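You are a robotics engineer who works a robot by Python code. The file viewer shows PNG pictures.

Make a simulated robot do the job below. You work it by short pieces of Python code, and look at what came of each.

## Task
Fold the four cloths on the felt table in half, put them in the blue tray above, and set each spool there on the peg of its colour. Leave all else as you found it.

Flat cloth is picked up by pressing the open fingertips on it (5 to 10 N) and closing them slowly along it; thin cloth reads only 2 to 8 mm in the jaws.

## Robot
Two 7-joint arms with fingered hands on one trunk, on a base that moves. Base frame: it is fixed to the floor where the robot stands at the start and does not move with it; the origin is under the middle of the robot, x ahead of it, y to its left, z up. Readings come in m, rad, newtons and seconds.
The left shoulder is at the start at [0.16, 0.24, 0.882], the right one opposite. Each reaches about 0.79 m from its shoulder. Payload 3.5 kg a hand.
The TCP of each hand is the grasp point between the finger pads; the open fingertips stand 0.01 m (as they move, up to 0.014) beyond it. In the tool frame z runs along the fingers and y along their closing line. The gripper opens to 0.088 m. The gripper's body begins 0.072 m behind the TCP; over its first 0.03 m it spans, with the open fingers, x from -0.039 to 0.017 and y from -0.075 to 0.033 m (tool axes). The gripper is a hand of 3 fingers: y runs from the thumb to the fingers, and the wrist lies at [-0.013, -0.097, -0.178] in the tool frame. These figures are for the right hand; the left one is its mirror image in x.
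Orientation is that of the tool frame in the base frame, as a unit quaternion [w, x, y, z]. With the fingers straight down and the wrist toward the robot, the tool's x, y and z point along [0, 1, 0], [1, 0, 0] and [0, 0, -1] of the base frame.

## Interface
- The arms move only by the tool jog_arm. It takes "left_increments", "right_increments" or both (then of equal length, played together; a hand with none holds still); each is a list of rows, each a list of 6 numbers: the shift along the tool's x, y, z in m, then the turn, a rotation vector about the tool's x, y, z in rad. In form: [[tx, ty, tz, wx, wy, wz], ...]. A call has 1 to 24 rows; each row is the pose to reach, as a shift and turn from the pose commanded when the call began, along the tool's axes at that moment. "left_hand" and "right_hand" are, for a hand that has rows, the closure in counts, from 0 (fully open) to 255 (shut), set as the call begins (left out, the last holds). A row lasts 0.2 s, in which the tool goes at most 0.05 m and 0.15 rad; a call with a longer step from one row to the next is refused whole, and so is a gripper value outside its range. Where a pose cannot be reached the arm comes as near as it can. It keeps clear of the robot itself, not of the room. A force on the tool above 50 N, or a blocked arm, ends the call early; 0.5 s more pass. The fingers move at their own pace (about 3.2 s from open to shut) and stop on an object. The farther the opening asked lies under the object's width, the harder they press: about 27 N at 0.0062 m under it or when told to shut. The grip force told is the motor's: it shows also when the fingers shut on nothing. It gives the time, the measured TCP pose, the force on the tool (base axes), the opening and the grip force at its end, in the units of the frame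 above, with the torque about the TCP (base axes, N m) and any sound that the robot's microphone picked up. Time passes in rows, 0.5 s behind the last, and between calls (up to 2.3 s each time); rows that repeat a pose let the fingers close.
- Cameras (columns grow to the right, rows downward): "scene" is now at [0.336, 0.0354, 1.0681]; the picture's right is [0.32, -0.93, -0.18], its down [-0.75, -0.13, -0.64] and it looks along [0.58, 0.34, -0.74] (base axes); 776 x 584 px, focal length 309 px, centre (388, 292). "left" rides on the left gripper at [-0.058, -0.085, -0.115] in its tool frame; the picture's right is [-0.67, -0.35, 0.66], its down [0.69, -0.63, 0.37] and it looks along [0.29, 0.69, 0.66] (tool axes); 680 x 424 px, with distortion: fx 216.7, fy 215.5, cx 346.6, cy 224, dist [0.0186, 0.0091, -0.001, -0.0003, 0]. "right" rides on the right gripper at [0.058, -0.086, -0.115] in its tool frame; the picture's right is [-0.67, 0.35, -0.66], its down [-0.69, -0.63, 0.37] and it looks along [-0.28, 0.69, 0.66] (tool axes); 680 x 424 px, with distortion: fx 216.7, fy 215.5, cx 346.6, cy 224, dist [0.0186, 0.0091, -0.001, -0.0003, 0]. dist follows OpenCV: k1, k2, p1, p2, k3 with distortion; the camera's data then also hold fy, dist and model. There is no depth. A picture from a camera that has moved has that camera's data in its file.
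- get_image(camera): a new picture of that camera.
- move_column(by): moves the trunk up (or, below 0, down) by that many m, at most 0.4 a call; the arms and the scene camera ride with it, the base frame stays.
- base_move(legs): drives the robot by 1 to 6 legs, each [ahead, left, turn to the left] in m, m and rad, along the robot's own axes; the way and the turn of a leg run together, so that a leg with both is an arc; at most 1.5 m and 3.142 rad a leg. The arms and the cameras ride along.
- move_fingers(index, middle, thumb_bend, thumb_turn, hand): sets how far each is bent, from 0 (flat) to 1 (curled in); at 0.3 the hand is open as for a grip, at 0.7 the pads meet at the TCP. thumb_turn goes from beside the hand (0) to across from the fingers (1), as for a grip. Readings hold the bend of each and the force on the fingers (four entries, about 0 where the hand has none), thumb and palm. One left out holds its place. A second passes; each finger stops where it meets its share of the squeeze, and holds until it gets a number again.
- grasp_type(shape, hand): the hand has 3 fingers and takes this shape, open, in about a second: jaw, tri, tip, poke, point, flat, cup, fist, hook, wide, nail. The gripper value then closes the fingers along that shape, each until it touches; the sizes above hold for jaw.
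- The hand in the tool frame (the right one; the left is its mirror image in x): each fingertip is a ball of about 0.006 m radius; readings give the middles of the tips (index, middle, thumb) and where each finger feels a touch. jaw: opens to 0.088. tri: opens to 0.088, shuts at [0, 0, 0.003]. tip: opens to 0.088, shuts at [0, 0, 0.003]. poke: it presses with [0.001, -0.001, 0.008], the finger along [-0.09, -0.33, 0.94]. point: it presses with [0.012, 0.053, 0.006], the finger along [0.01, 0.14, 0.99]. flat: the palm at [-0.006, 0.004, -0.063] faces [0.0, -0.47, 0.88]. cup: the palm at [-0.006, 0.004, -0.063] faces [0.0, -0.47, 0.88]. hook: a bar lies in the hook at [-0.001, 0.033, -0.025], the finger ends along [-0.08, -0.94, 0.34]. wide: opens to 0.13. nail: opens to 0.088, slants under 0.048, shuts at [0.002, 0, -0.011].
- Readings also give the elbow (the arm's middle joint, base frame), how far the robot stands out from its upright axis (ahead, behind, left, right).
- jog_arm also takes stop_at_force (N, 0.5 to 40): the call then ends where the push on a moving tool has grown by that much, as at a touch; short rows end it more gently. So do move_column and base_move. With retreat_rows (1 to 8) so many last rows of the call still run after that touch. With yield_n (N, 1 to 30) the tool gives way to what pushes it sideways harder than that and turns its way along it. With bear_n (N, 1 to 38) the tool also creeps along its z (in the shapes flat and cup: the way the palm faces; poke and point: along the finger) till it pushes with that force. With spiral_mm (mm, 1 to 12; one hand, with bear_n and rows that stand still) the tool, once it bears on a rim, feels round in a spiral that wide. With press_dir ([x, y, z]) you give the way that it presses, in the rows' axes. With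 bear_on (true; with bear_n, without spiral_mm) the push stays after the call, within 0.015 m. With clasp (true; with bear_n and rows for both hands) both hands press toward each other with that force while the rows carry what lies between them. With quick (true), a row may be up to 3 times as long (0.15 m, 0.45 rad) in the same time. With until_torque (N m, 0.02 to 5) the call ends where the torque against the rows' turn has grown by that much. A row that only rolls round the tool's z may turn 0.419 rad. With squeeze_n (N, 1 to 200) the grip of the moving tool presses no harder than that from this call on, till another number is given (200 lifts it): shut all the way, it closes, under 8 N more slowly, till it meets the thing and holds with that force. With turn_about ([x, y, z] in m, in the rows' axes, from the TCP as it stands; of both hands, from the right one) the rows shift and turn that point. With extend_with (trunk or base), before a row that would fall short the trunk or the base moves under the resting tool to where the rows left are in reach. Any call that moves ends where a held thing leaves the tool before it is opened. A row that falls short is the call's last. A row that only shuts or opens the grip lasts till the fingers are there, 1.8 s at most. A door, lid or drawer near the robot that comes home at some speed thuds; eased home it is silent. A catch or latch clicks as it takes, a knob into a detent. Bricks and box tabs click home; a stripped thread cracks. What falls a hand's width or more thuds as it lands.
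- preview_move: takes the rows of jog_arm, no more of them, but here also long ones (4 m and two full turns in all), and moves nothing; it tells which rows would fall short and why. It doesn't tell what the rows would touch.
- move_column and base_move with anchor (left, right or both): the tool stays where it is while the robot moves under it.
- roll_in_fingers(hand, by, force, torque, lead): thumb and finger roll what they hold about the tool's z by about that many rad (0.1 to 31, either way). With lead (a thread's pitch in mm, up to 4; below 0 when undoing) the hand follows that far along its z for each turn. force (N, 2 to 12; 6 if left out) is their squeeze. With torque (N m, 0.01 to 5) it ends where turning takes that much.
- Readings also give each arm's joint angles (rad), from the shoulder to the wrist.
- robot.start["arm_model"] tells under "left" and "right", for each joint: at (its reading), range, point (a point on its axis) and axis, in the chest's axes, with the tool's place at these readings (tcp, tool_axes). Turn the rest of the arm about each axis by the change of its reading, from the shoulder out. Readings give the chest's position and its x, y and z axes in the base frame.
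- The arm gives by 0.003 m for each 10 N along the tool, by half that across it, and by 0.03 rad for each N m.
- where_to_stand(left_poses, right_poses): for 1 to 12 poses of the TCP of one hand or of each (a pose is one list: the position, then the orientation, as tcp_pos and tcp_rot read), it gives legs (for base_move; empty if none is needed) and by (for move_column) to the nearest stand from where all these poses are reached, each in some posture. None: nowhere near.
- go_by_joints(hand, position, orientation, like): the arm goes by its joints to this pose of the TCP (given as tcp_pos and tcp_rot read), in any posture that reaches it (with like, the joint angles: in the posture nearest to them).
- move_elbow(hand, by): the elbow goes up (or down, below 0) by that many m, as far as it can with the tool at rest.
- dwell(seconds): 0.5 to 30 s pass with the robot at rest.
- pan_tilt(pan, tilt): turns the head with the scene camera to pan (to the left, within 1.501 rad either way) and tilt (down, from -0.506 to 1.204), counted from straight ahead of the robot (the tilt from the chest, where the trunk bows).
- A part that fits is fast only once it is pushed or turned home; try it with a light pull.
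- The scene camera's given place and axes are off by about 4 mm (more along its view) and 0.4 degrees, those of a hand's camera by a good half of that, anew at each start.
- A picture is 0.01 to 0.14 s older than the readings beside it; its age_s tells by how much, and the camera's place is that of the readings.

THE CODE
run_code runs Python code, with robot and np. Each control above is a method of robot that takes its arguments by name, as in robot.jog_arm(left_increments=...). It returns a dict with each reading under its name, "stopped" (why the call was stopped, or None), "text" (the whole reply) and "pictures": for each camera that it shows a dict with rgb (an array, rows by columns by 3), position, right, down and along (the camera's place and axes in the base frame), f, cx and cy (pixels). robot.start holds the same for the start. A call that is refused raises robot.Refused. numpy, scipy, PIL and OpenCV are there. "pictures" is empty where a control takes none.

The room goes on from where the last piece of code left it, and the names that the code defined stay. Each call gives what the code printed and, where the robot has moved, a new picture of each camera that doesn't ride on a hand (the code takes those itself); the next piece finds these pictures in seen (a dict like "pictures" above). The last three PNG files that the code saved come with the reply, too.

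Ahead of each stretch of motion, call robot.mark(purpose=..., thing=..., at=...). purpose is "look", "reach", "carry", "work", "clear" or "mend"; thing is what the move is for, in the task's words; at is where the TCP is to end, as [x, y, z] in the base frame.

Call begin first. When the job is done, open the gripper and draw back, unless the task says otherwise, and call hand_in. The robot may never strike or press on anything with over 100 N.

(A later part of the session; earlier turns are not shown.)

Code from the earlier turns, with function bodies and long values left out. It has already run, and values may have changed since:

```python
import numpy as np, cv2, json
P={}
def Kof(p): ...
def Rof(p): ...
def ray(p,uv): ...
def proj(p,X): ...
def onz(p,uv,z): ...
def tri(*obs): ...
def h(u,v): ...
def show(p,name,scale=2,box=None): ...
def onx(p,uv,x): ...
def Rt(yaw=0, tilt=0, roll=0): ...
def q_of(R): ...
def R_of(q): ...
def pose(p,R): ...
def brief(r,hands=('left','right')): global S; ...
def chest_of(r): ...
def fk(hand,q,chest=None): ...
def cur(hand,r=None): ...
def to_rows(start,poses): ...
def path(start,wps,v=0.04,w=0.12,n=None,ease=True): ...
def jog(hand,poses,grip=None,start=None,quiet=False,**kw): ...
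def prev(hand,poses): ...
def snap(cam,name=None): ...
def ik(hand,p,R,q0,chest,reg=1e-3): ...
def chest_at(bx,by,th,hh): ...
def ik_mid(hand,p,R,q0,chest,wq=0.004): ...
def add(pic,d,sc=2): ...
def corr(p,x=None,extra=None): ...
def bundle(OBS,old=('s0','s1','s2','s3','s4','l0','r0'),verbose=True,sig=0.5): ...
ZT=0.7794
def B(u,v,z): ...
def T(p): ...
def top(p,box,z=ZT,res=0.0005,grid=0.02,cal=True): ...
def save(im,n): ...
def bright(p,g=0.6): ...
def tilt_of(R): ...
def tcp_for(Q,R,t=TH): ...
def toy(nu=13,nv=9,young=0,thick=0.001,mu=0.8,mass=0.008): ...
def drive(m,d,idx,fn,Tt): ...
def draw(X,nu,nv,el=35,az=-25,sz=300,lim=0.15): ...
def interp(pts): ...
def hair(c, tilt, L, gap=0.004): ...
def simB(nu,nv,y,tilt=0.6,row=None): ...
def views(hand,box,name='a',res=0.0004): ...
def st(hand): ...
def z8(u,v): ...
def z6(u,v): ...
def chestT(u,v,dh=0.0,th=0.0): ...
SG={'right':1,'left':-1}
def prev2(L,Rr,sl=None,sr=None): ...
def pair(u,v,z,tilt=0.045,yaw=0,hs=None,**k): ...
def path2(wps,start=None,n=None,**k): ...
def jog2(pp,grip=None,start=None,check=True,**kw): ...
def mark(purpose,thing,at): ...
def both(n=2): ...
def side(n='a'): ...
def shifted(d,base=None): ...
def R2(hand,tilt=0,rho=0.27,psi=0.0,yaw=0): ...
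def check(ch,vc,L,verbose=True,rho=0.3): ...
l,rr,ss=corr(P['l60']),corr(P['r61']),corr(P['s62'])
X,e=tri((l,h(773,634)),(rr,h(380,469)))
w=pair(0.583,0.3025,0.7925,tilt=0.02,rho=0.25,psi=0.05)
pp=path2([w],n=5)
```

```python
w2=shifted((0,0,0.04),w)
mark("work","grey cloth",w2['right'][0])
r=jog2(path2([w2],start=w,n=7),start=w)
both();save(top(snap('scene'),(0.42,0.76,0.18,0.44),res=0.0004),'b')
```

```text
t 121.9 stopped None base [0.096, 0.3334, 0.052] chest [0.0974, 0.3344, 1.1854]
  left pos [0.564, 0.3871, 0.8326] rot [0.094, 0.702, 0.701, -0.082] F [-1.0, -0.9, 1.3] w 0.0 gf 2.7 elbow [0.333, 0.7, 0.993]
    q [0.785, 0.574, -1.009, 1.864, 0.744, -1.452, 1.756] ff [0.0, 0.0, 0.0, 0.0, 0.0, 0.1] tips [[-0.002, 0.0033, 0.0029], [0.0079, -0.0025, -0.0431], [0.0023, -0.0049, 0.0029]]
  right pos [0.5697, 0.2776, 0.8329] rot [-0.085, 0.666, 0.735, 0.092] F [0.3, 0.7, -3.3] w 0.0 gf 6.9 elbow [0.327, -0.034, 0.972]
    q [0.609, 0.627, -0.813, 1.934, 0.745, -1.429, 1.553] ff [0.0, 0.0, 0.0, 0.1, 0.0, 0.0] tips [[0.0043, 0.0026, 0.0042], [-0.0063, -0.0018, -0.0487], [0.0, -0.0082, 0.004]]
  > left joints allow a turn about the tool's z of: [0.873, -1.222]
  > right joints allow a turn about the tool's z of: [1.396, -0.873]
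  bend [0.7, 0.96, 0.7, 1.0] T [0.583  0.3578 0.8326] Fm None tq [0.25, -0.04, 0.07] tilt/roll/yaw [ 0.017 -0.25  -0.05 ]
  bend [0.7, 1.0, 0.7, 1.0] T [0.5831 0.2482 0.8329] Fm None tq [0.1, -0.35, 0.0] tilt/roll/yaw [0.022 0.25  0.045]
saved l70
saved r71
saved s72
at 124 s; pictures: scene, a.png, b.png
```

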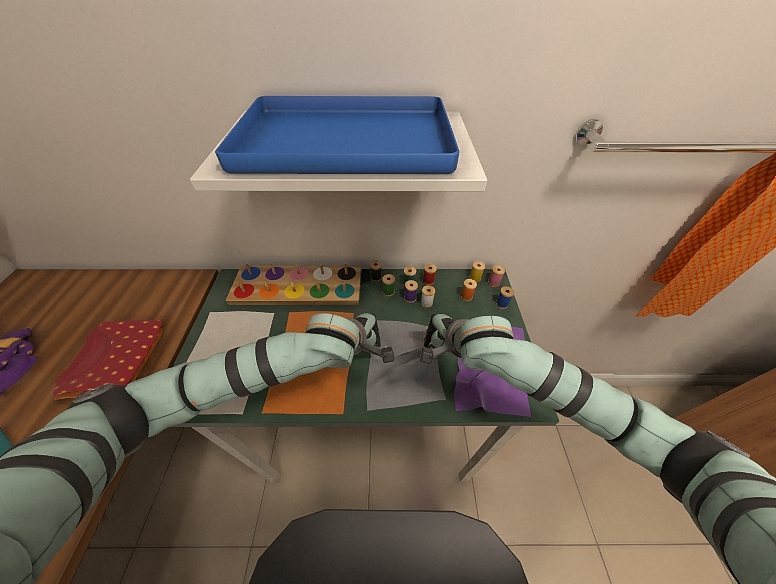

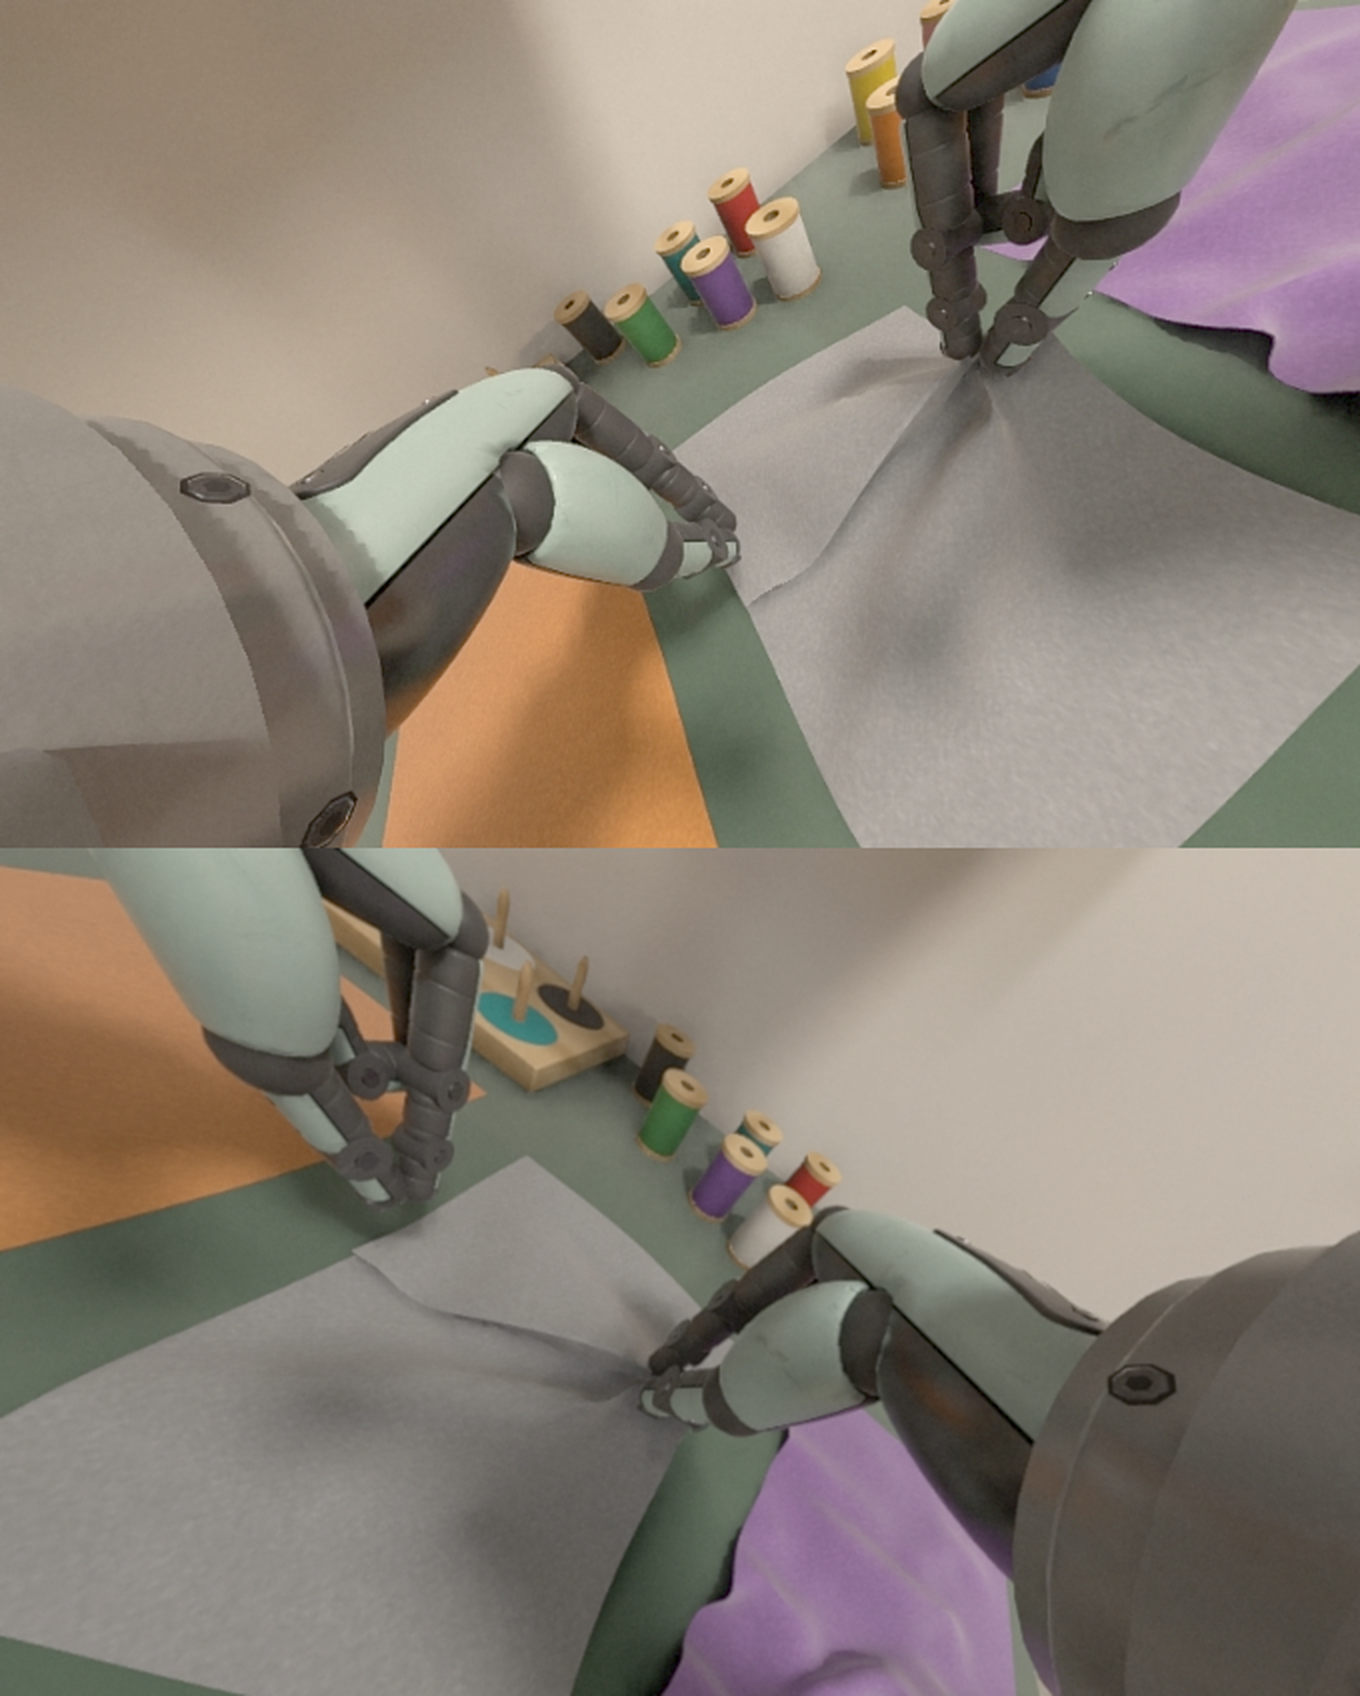

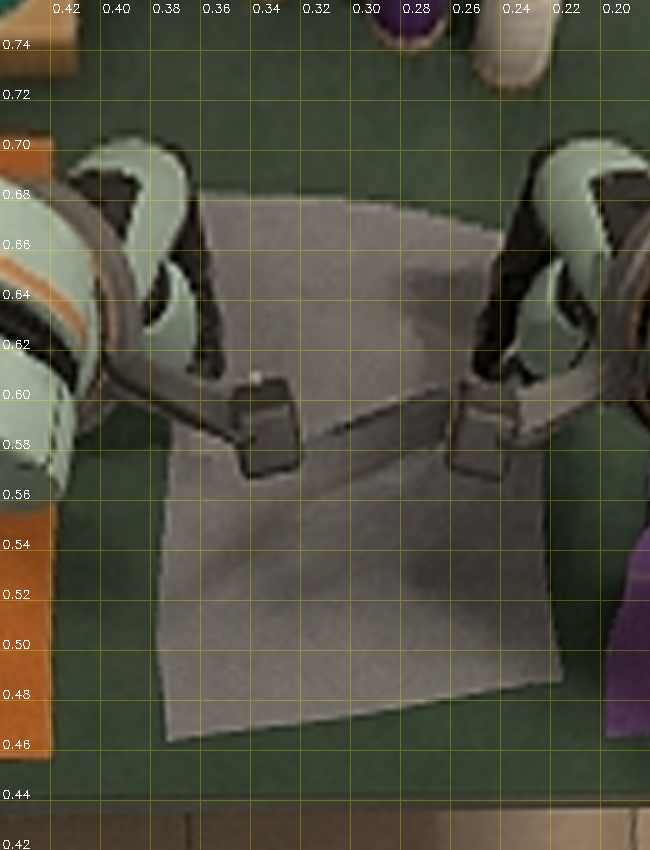

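```python
l,rr=corr(P['l70']),corr(P['r71'])
for a,b in(((751,603),(353,402)),((815,563),(425,459)),((975,362),(645,518))):
    X,e=tri((l,h(*a)),(rr,h(*b)));print(T(X),e)
show(bright(P['l70']),'a',6,(350,150,560,330));show(bright(P['r71']),'b',6,(150,140,360,320))
```

```text
[0.572  0.3673 0.7915] [array([-0.3, -0.5]), array([-0.5,  0.4])]
[0.5735 0.3375 0.7838] [array([-0.2, -0.3]), array([-0.3,  0.3])]
[0.5766 0.2577 0.8316] [array([-1.7, -2.1]), array([-1.7,  2. ])]
at 124 s; pictures: a.png, b.png
```

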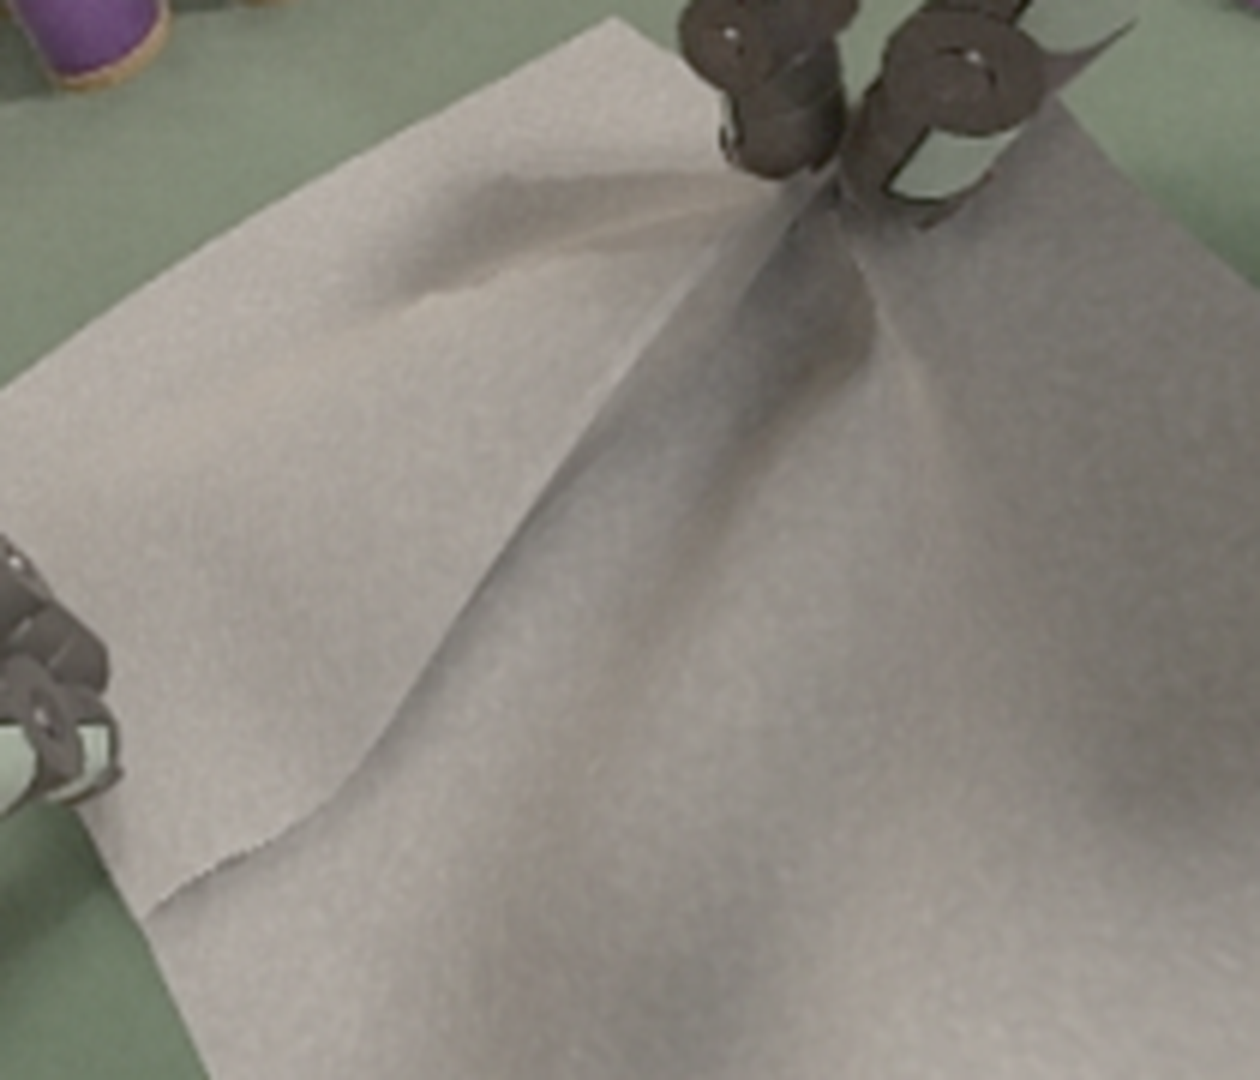

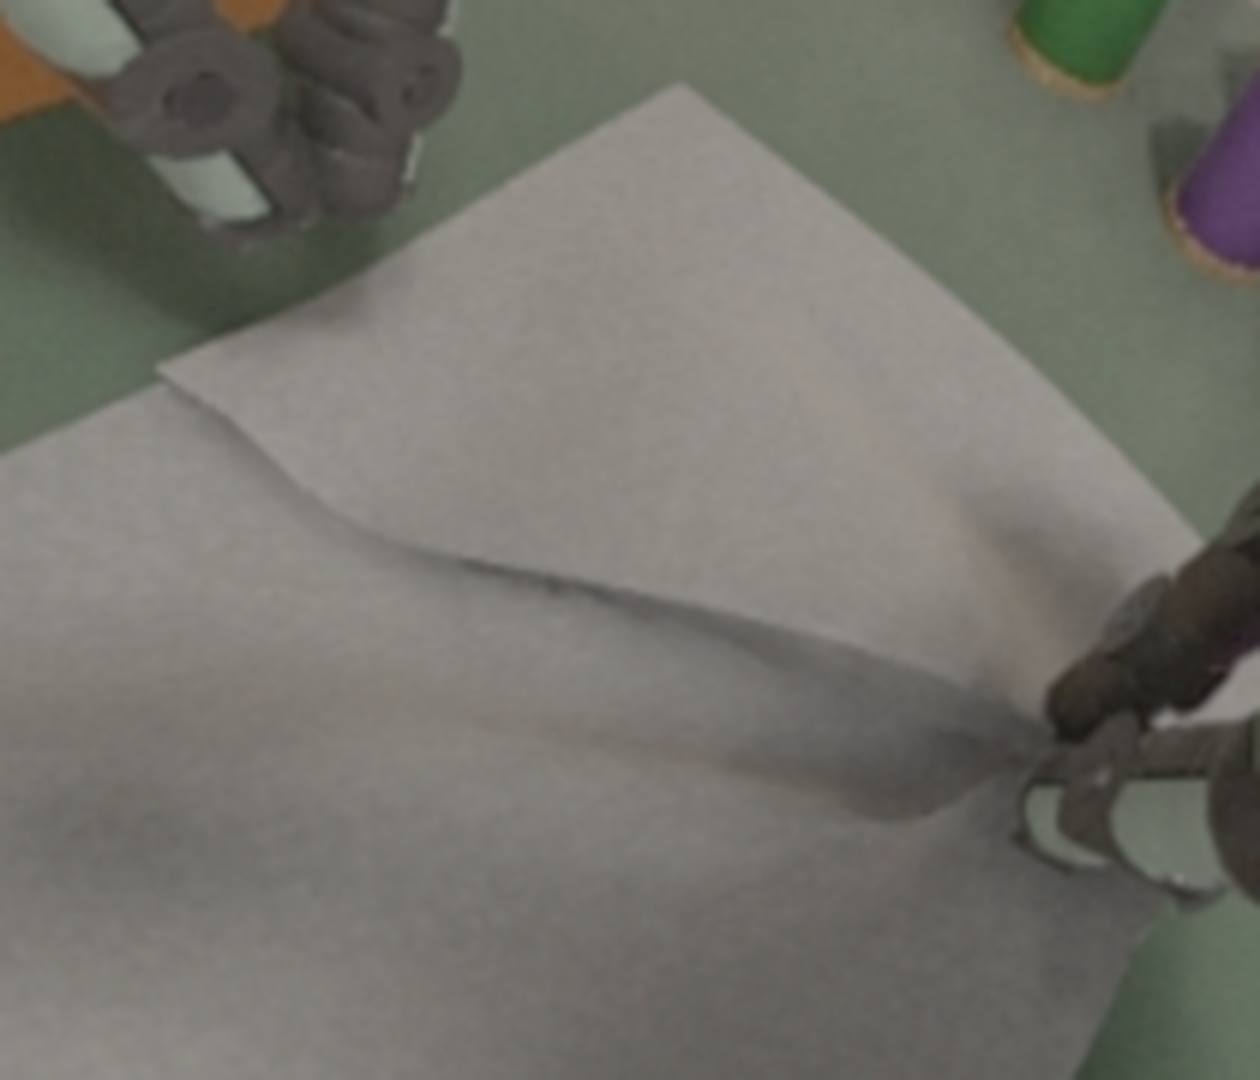

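```python
Rl=R2('left',0.42,0.25,0.05)
THC=np.array([0,-0.007,0.003])
g=tcp_for(B(0.553,0.355,0.7905),Rl,THC)
mark("mend","grey cloth",g)
r=brief(robot.move_fingers(hand='left',index=0.45,thumb_bend=0.69),('left',));st('left')
ps=path(cur('left'),[(g+B(0.002,0,0.015),Rl),(g,Rl)],n=7);ps+=[ps[-1]]
if prev('left',ps): r=jog('left',ps);st('left')
b=snap('right');a=snap('left');show(np.hstack([bright(b)[110:290,110:290],bright(a)[190:370,290:470]]),'a',4)
print(S['right_grip_force'],S['right_fingertips'])
```

```text
t 125.0 stopped None base [0.096, 0.3334, 0.052] chest [0.0975, 0.3343, 1.1854]
  left pos [0.5639, 0.387, 0.8324] rot [0.094, 0.702, 0.701, -0.082] F [-0.9, -1.0, 1.2] w 0.006 gf 0.0 elbow [0.333, 0.7, 0.993]
    q [0.785, 0.574, -1.011, 1.864, 0.744, -1.452, 1.756] ff [0.1, 0.1, 0.0, 0.0, 0.1, 0.0] tips [[-0.0037, 0.0119, 0.0034], [0.0074, -0.0032, -0.0446], [0.001, -0.0078, 0.0021]]
  bend [0.63, 0.97, 0.67, 1.0] T [0.5829 0.3578 0.8324] Fm [-0.88, -1.02, 1.23] tq [0.25, -0.03, 0.07] tilt/roll/yaw [ 0.017 -0.25  -0.05 ]
every row is in reach
t 127.2 stopped None base [0.096, 0.3334, 0.052] chest [0.0973, 0.3343, 1.1847]
  left pos [0.5398, 0.3838, 0.7959] rot [0.223, 0.705, 0.67, 0.068] F [-1.4, -1.4, 0.1] w 0.0217 gf 0.1 elbow [0.276, 0.702, 0.949]
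    q [0.576, 0.548, -1.171, 1.888, -0.047, -1.293, 1.939] ff [0.0, 0.1, 0.0, 0.0, 0.1, 0.0] tips [[-0.0053, 0.028, 0.0038], [0.0074, -0.0032, -0.0446], [0.001, -0.0078, 0.0021]]
  > left joints allow a turn about the tool's z of: [4.014, -1.047]
  bend [0.49, 0.97, 0.68, 1.0] T [0.5587 0.3558 0.7959] Fm None tq [0.21, -0.11, 0.28] tilt/roll/yaw [ 0.417 -0.204 -0.054]
saved r73
saved l74
7.0 [[0.0043, 0.0026, 0.0042], [-0.0063, -0.0018, -0.0487], [0.0, -0.0082, 0.004]]
at 127 s; pictures: scene, a.png
```

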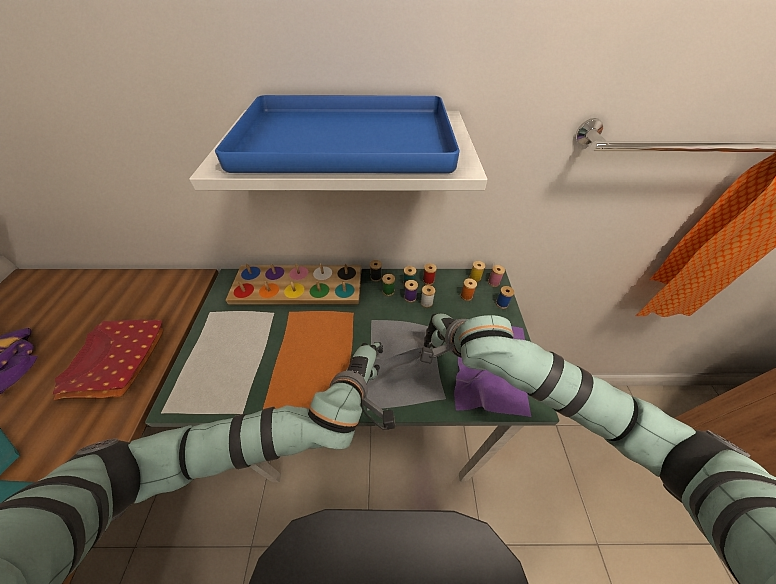

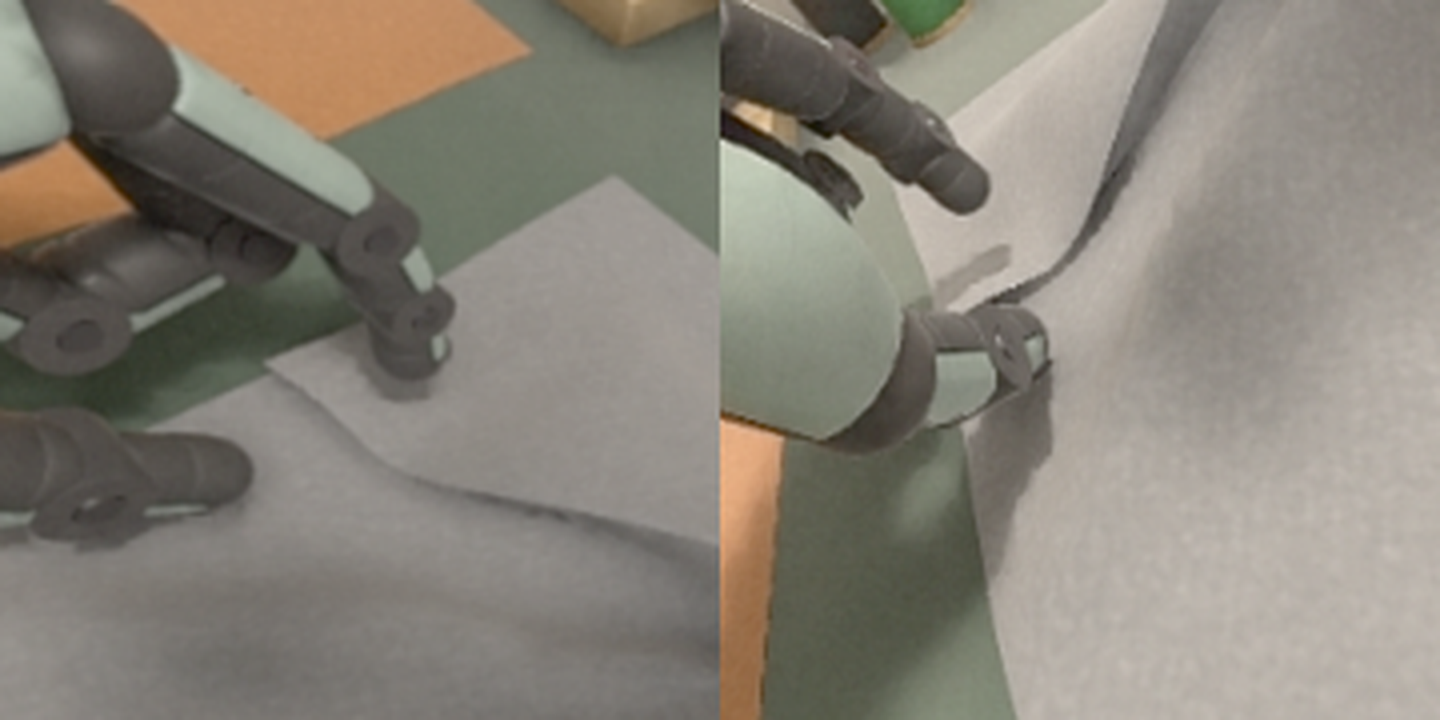

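```python
p0,Rr=cur('left')
g=p0+B(0.018,0.001,-0.002)
mark("mend","grey cloth",g)
ps=path((p0,Rr),[(p0+B(0.003,0,-0.002),Rr),(g,Rr)],n=6)
r=jog('left',ps);st('left')
b=snap('right');a=snap('left');show(np.hstack([bright(b)[110:290,110:290],bright(a)[190:370,290:470]]),'a',4)
```

```text
t 128.8 stopped None base [0.096, 0.3334, 0.052] chest [0.0974, 0.3344, 1.1849]
  left pos [0.5579, 0.3854, 0.7938] rot [0.222, 0.705, 0.67, 0.067] F [0.0, -1.2, 0.2] w 0.0258 gf 0.1 elbow [0.288, 0.7, 0.955]
    q [0.618, 0.546, -1.173, 1.831, -0.031, -1.251, 1.944] ff [0.0, 0.1, 0.1, 0.0, 0.0, 0.0] tips [[-0.0049, 0.0331, 0.0027], [0.0074, -0.0032, -0.0446], [0.0001, -0.0067, 0.0022]]
  > left joints allow a turn about the tool's z of: [4.189, -1.047]
  bend [0.45, 0.97, 0.69, 1.0] T [0.5768 0.3565 0.7938] Fm None tq [0.21, -0.02, 0.16] tilt/roll/yaw [ 0.415 -0.204 -0.055]
saved r75
saved l76
at 129 s; pictures: scene, a.png
```

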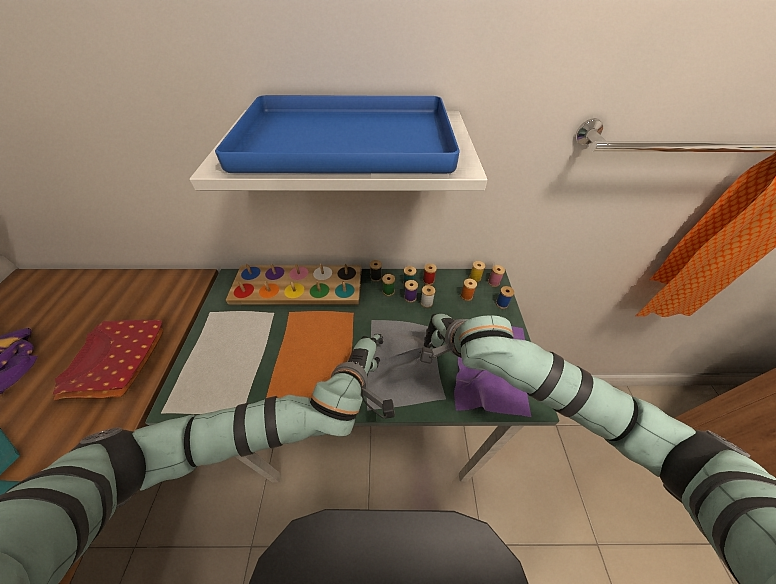

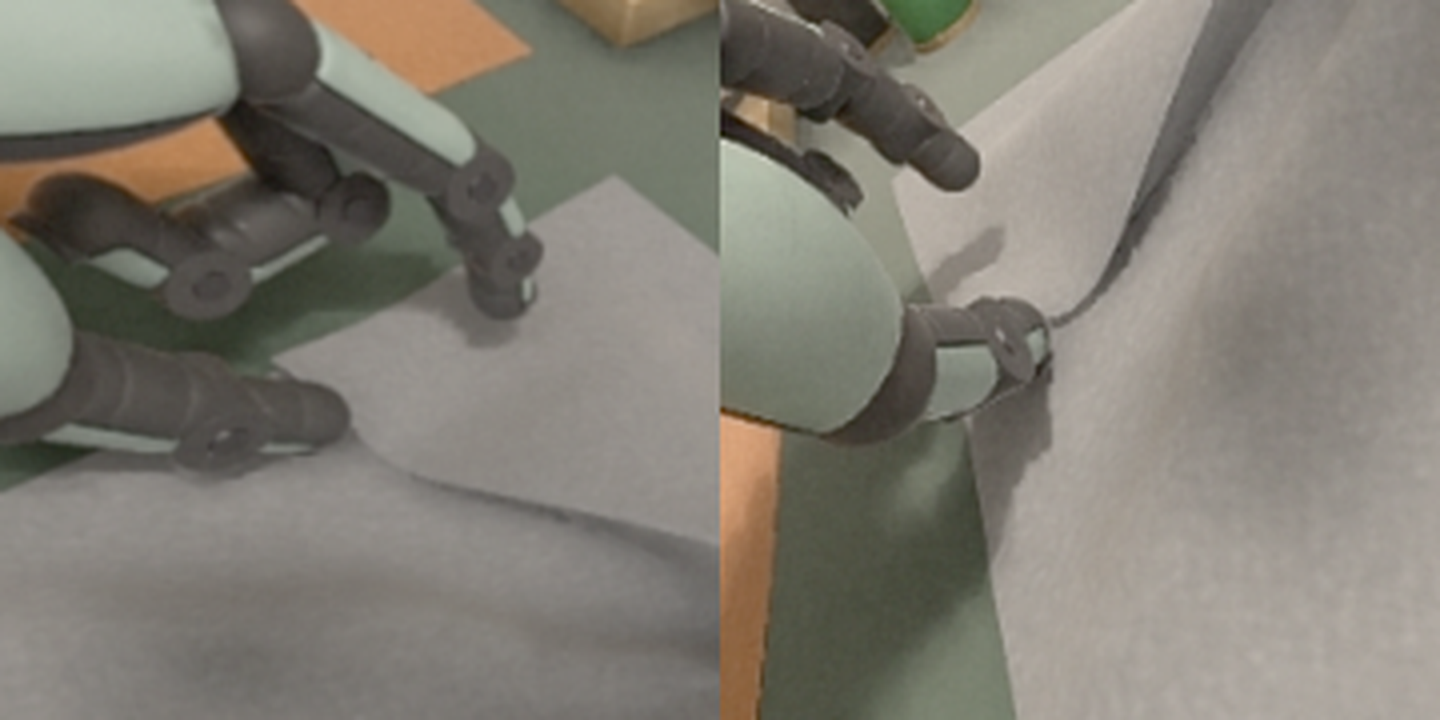

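```python
p0,Rr=cur('left')
g=p0+B(0.014,0.0,-0.002)
mark("mend","grey cloth",g)
ps=path((p0,Rr),[(p0+B(0.003,0,-0.002),Rr),(g,Rr)],n=5)
r=jog('left',ps);st('left')
b=snap('right');a=snap('left');show(np.hstack([bright(b)[110:290,130:310],bright(a)[190:370,290:470]]),'a',4)
```

```text
t 130.0 stopped None base [0.096, 0.3334, 0.052] chest [0.097, 0.3343, 1.1849]
  left pos [0.5715, 0.3858, 0.7926] rot [0.223, 0.704, 0.671, 0.067] F [-3.0, -1.4, 1.3] w 0.0258 gf 0.1 elbow [0.295, 0.696, 0.958]
    q [0.642, 0.539, -1.164, 1.785, -0.024, -1.213, 1.934] ff [0.0, 0.0, 0.1, 0.0, 0.1, 0.0] tips [[-0.0049, 0.0331, 0.0027], [0.0074, -0.0032, -0.0446], [0.0001, -0.0067, 0.0022]]
  > left joints allow a turn about the tool's z of: [4.189, -1.047]
  bend [0.45, 0.97, 0.69, 1.0] T [0.5904 0.3562 0.7926] Fm None tq [0.2, -0.16, 0.21] tilt/roll/yaw [ 0.416 -0.206 -0.051]
saved r77
saved l78
at 130 s; pictures: scene, a.png
```

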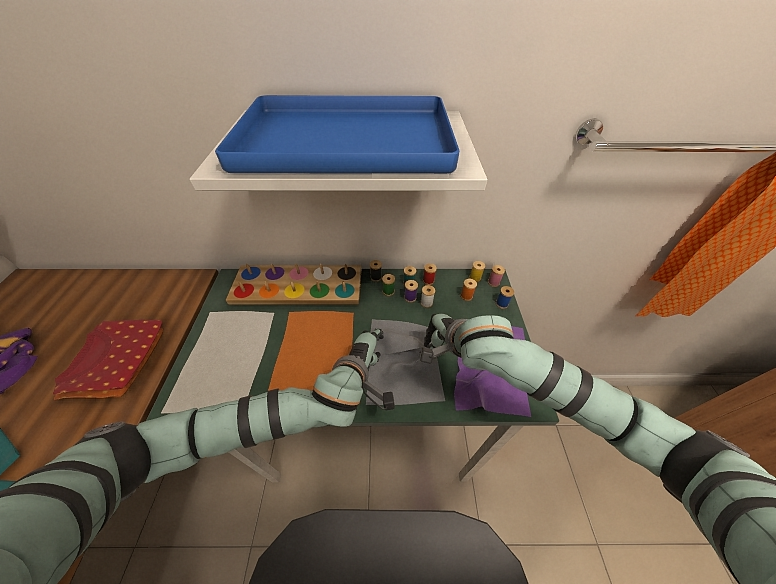

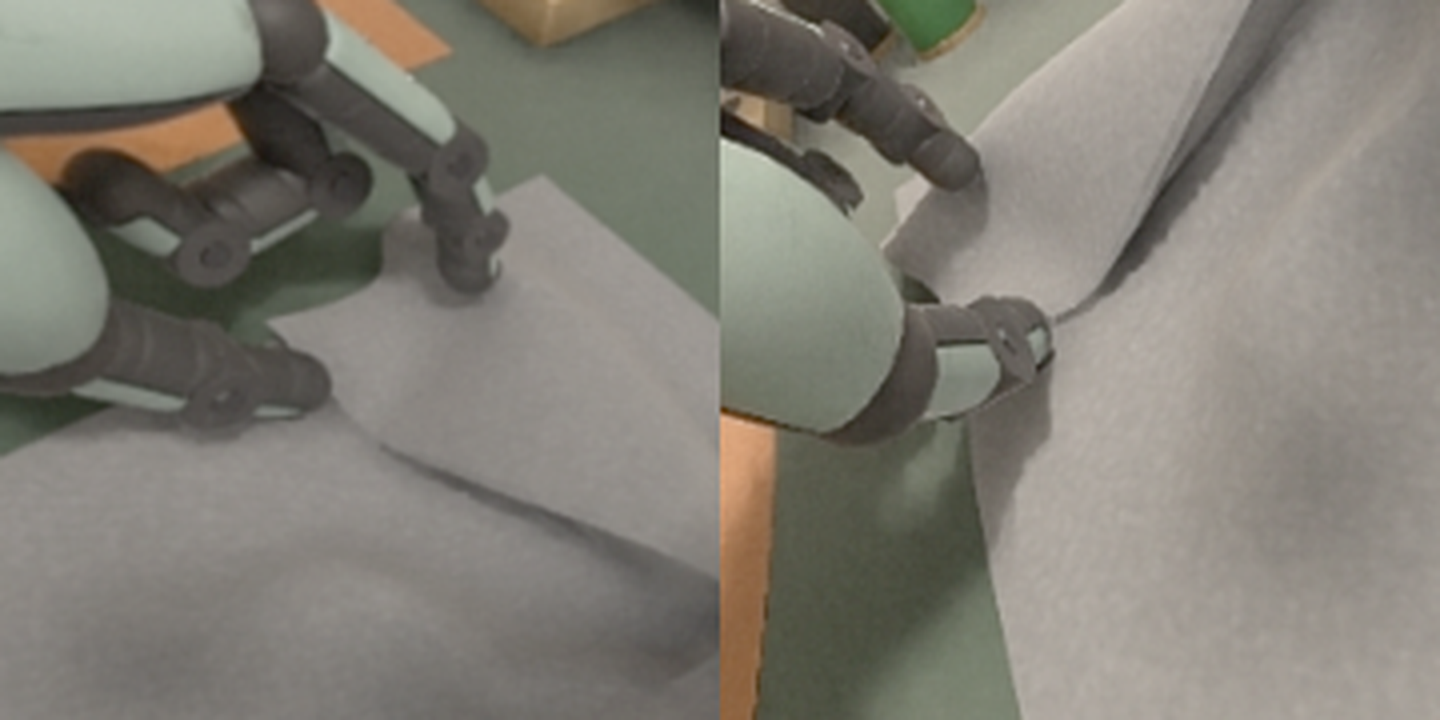

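```python
pr_,Rr_=cur('right');pl_,Rl_=cur('left')
w={'right':(pr_+B(0.004,0,-0.025),Rr_),'left':(pl_+B(-0.02,0,0.028),R2('left',0.2))}
mark("mend","grey cloth",w['right'][0])
r=jog2(path2([w],n=5))
w2=pair(0.52,0.298,0.835,tilt=-0.1,hs=0.06)
w1={'right':(w['right'][0]+[0,0,0.012],Rr_),'left':(w['left'][0]+[0,0,0.006],R2('left',0.1))}
pp=path2([w1,w2],n=8)
c={hd:cur(hd) for hd in SG}
r=jog2({hd:[c[hd]]*2+pp[hd] for hd in SG},grip=130)
both();save(top(snap('scene'),(0.42,0.76,0.18,0.44),res=0.0004),'b')
print(S['left_shape'],S['right_shape'])
```

```text
t 130.9 stopped stopped in row 3 (left hand): the held thing left the tool; the commanded pose is now the measured one base [0.096, 0.3334, 0.052] chest [0.0974, 0.3343, 1.185]
  left pos [0.564, 0.3858, 0.8031] rot [0.203, 0.7, 0.684, 0.034] F [-0.9, -0.6, -0.5] w 0.0258 gf 0.0 elbow [0.299, 0.701, 0.964]
    q [0.66, 0.557, -1.141, 1.848, 0.131, -1.281, 1.915] ff [0.0, 0.1, 0.0, 0.1, 0.0, 0.0] tips [[-0.0049, 0.0331, 0.0027], [0.0074, -0.0032, -0.0446], [0.0001, -0.0067, 0.0022]]
  right pos [0.5719, 0.2772, 0.8231] rot [-0.085, 0.666, 0.735, 0.092] F [0.5, 0.5, -1.1] w 0.0 gf 7.1 elbow [0.326, -0.033, 0.97]
    q [0.604, 0.62, -0.822, 1.904, 0.721, -1.393, 1.538] ff [0.1, 0.1, 0.0, 0.0, 0.0, 0.0] tips [[0.0043, 0.0026, 0.0042], [-0.0063, -0.0018, -0.0487], [0.0, -0.0082, 0.004]]
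  > left joints allow a turn about the tool's z of: [4.538, -1.047]
  > right joints allow a turn about the tool's z of: [1.396, -0.873]
  > stopped in row 3 (left hand): the held thing left the tool; the commanded pose is now the measured one
  bend [0.45, 0.97, 0.69, 1.0] T [0.5829 0.3565 0.8031] Fm None tq [0.2, -0.09, 0.0] tilt/roll/yaw [ 0.337 -0.232 -0.032]
  bend [0.7, 1.0, 0.7, 1.0] T [0.5853 0.2477 0.8231] Fm None tq [0.05, -0.22, 0.02] tilt/roll/yaw [0.022 0.25  0.045]
t 134.3 stopped None base [0.096, 0.3334, 0.052] chest [0.0967, 0.3343, 1.1852]
  left pos [0.5013, 0.3841, 0.8352] rot [0.064, 0.677, 0.722, -0.128] F [0.0, -0.7, 0.5] w 0.0423 gf 0.0 elbow [0.311, 0.705, 0.976]
    q [0.696, 0.574, -0.991, 2.04, 0.853, -1.682, 1.922] ff [0.0, 0.1, 0.1, 0.1, 0.1, 0.1] tips [[0.0007, 0.0283, 0.0022], [0.0071, -0.003, -0.0402], [-0.0003, -0.0284, 0.0013]]
  right pos [0.5066, 0.2643, 0.8353] rot [-0.129, 0.687, 0.713, 0.056] F [1.2, 1.3, 0.1] w 0.0421 gf 0.0 elbow [0.301, -0.051, 0.964]
    q [0.508, 0.663, -0.789, 2.124, 0.867, -1.639, 1.709] ff [0.0, 0.0, 0.1, 0.1, 0.0, 0.1] tips [[-0.0001, 0.0268, 0.0033], [-0.0067, -0.0023, -0.0398], [-0.0004, -0.0287, 0.003]]
  > left joints allow a turn about the tool's z of: [1.047, -0.873]
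  > right joints allow a turn about the tool's z of: [0.873, -5.236]
  bend [0.5, 0.93, 0.52, 1.0] T [0.5202 0.358  0.8352] Fm None tq [0.27, 0.07, -0.12] tilt/roll/yaw [-0.098 -0.269 -0.   ]
  bend [0.51, 0.93, 0.51, 1.0] T [0.5194 0.2381 0.8353] Fm None tq [-0.02, -0.03, 0.1] tilt/roll/yaw [-0.098  0.264 -0.001]
saved l79
saved r80
saved s81
tip tip
at 134 s; pictures: scene, a.png, b.png
```

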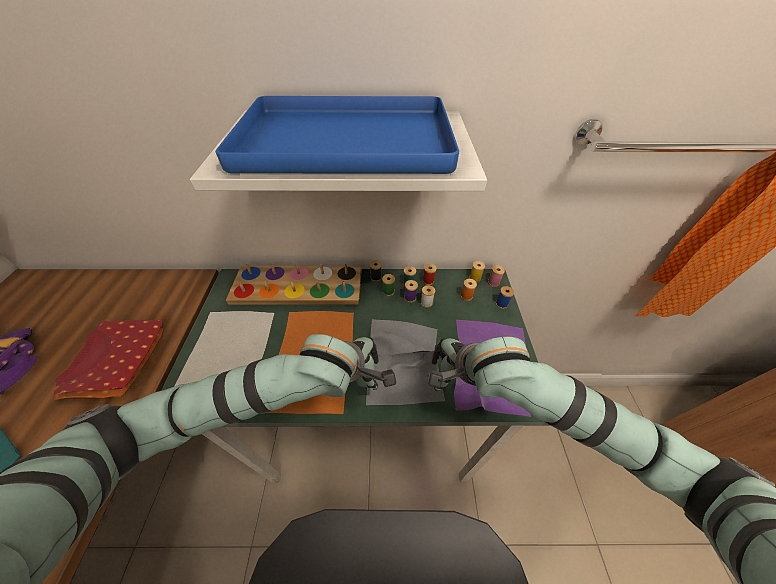

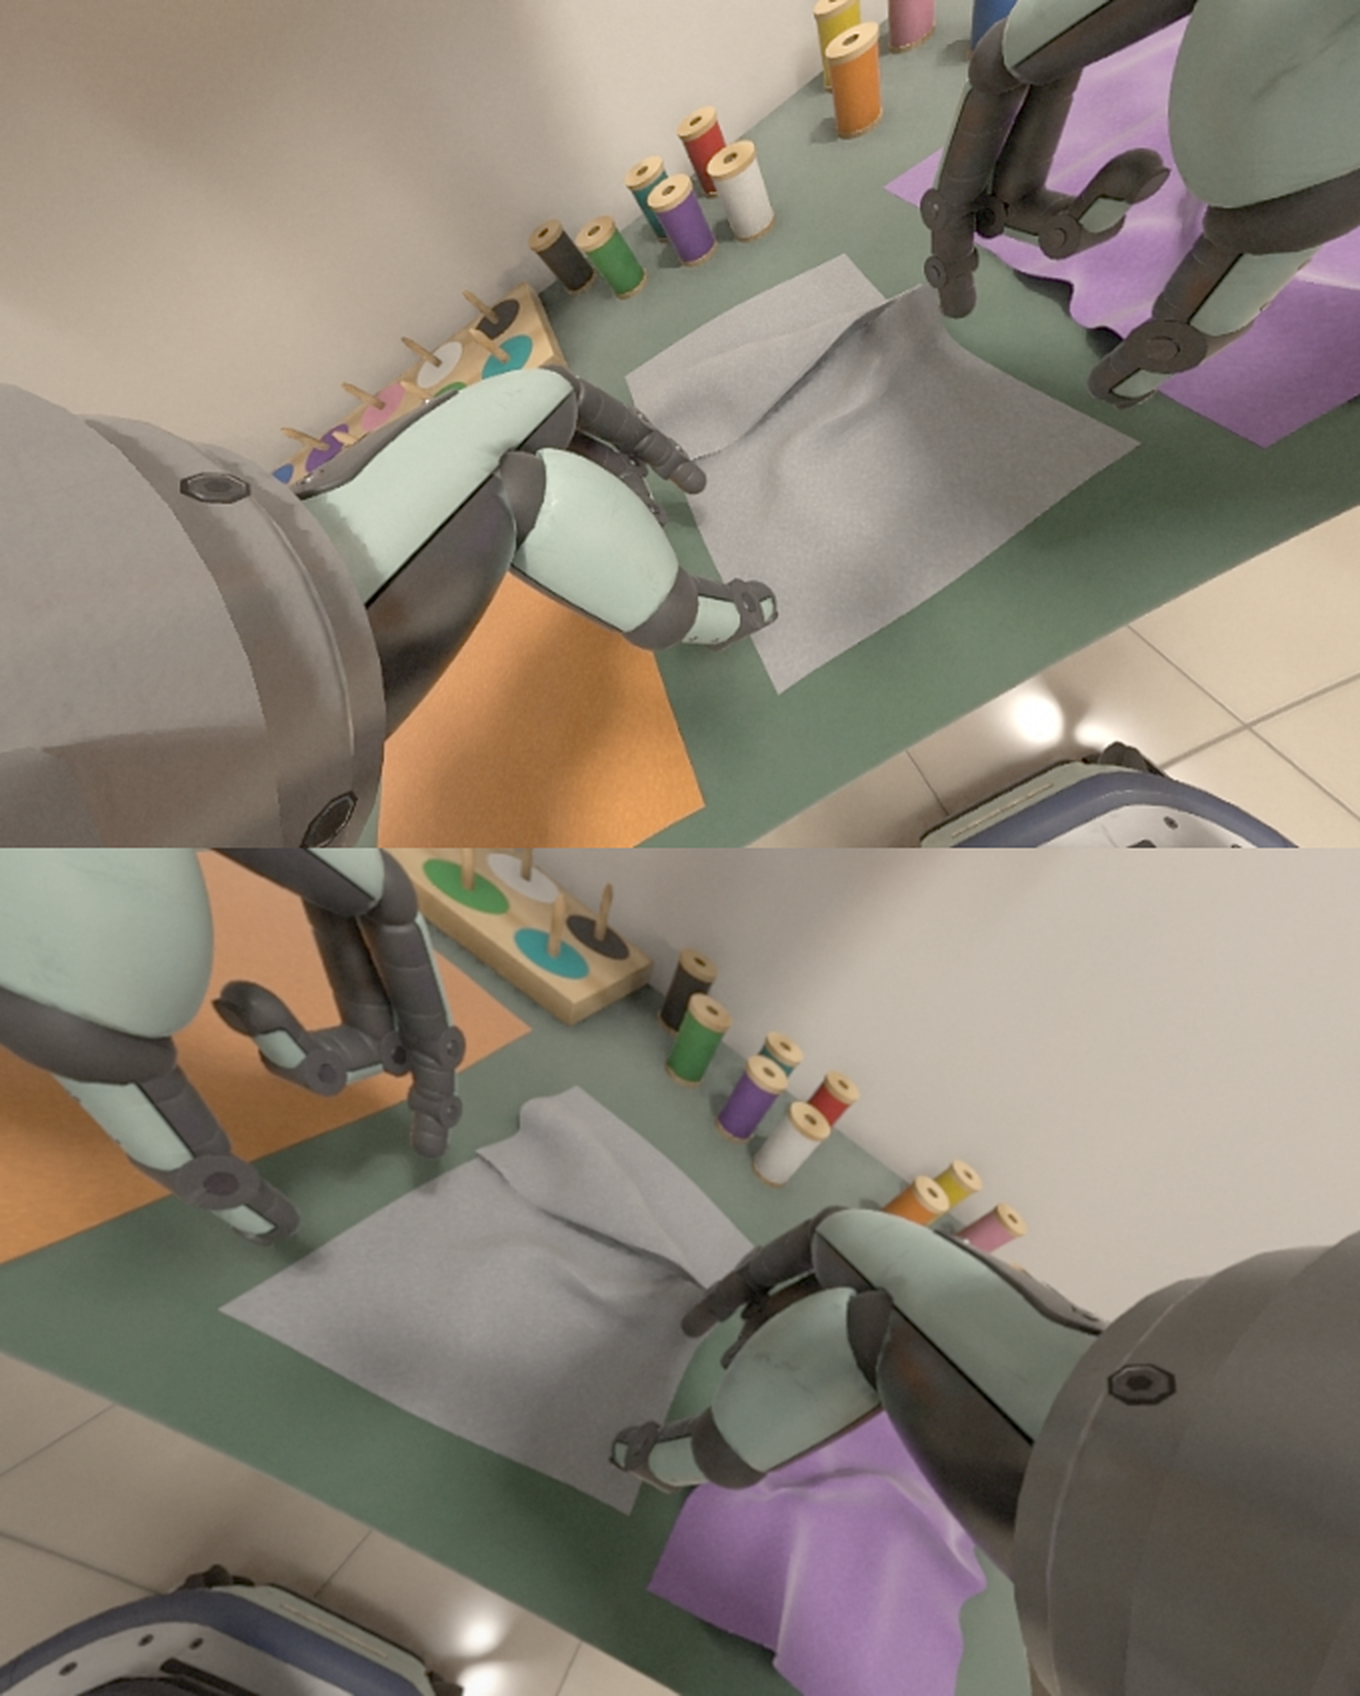

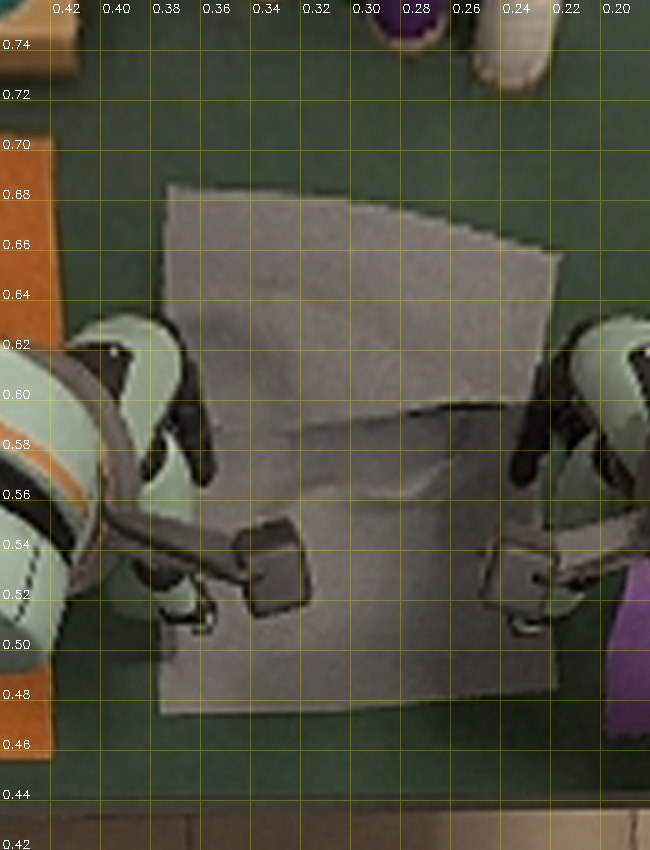

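```python
import inspect
p=snap('scene')
show(p,'s.png',2)
print(S['text'][:3000])
```

```text
saved s82
time_s: 134.3
left_tcp_pos: [0.5013, 0.3841, 0.8352]
left_tcp_rot: [0.064, 0.677, 0.722, -0.128]
left_force: [0.0, -0.7, 0.5]
left_wrist_torque: [0.27, 0.07, -0.12]
left_gripper_width: 0.0423
left_grip_force: 0.0
left_shape: tip
left_bend: [0.5, 0.93, 0.52, 1.0]
left_finger forces: [0.0, 0.1, 0.1, 0.1, 0.1, 0.1]
left_fingertips: [[0.0007, 0.0283, 0.0022], [0.0071, -0.003, -0.0402], [-0.0003, -0.0284, 0.0013]]
left_joint angles: [0.696, 0.574, -0.991, 2.04, 0.853, -1.682, 1.922]
left_elbow: [0.311, 0.705, 0.976]
right_tcp_pos: [0.5066, 0.2643, 0.8353]
right_tcp_rot: [-0.129, 0.687, 0.713, 0.056]
right_force: [1.2, 1.3, 0.1]
right_wrist_torque: [-0.02, -0.03, 0.1]
right_gripper_width: 0.0421
right_grip_force: 0.0
right_shape: tip
right_bend: [0.51, 0.93, 0.51, 1.0]
right_finger forces: [0.0, 0.0, 0.1, 0.1, 0.0, 0.1]
right_fingertips: [[-0.0001, 0.0268, 0.0033], [-0.0067, -0.0023, -0.0398], [-0.0004, -0.0287, 0.003]]
right_joint angles: [0.508, 0.663, -0.789, 2.124, 0.867, -1.639, 1.709]
right_elbow: [0.301, -0.051, 0.964]
left joints allow a turn about the tool's z of: [1.047, -0.873]
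right joints allow a turn about the tool's z of: [0.873, -5.236]
trunk travel left (down, up): [-0.261, 0.194]
robot x, y, heading: [0.096, 0.3334, 0.052]
stands out: [0.46, 0.23, 0.43, 0.47]
chest position: [0.0967, 0.3343, 1.1852]
chest axes: [[0.9935, 0.05, -0.1021], [-0.0503, 0.9987, 0.0002], [0.102, 0.0049, 0.9948]]
head pan, tilt: [0.002, 0.75]
at 134 s; pictures: s.png.png
```

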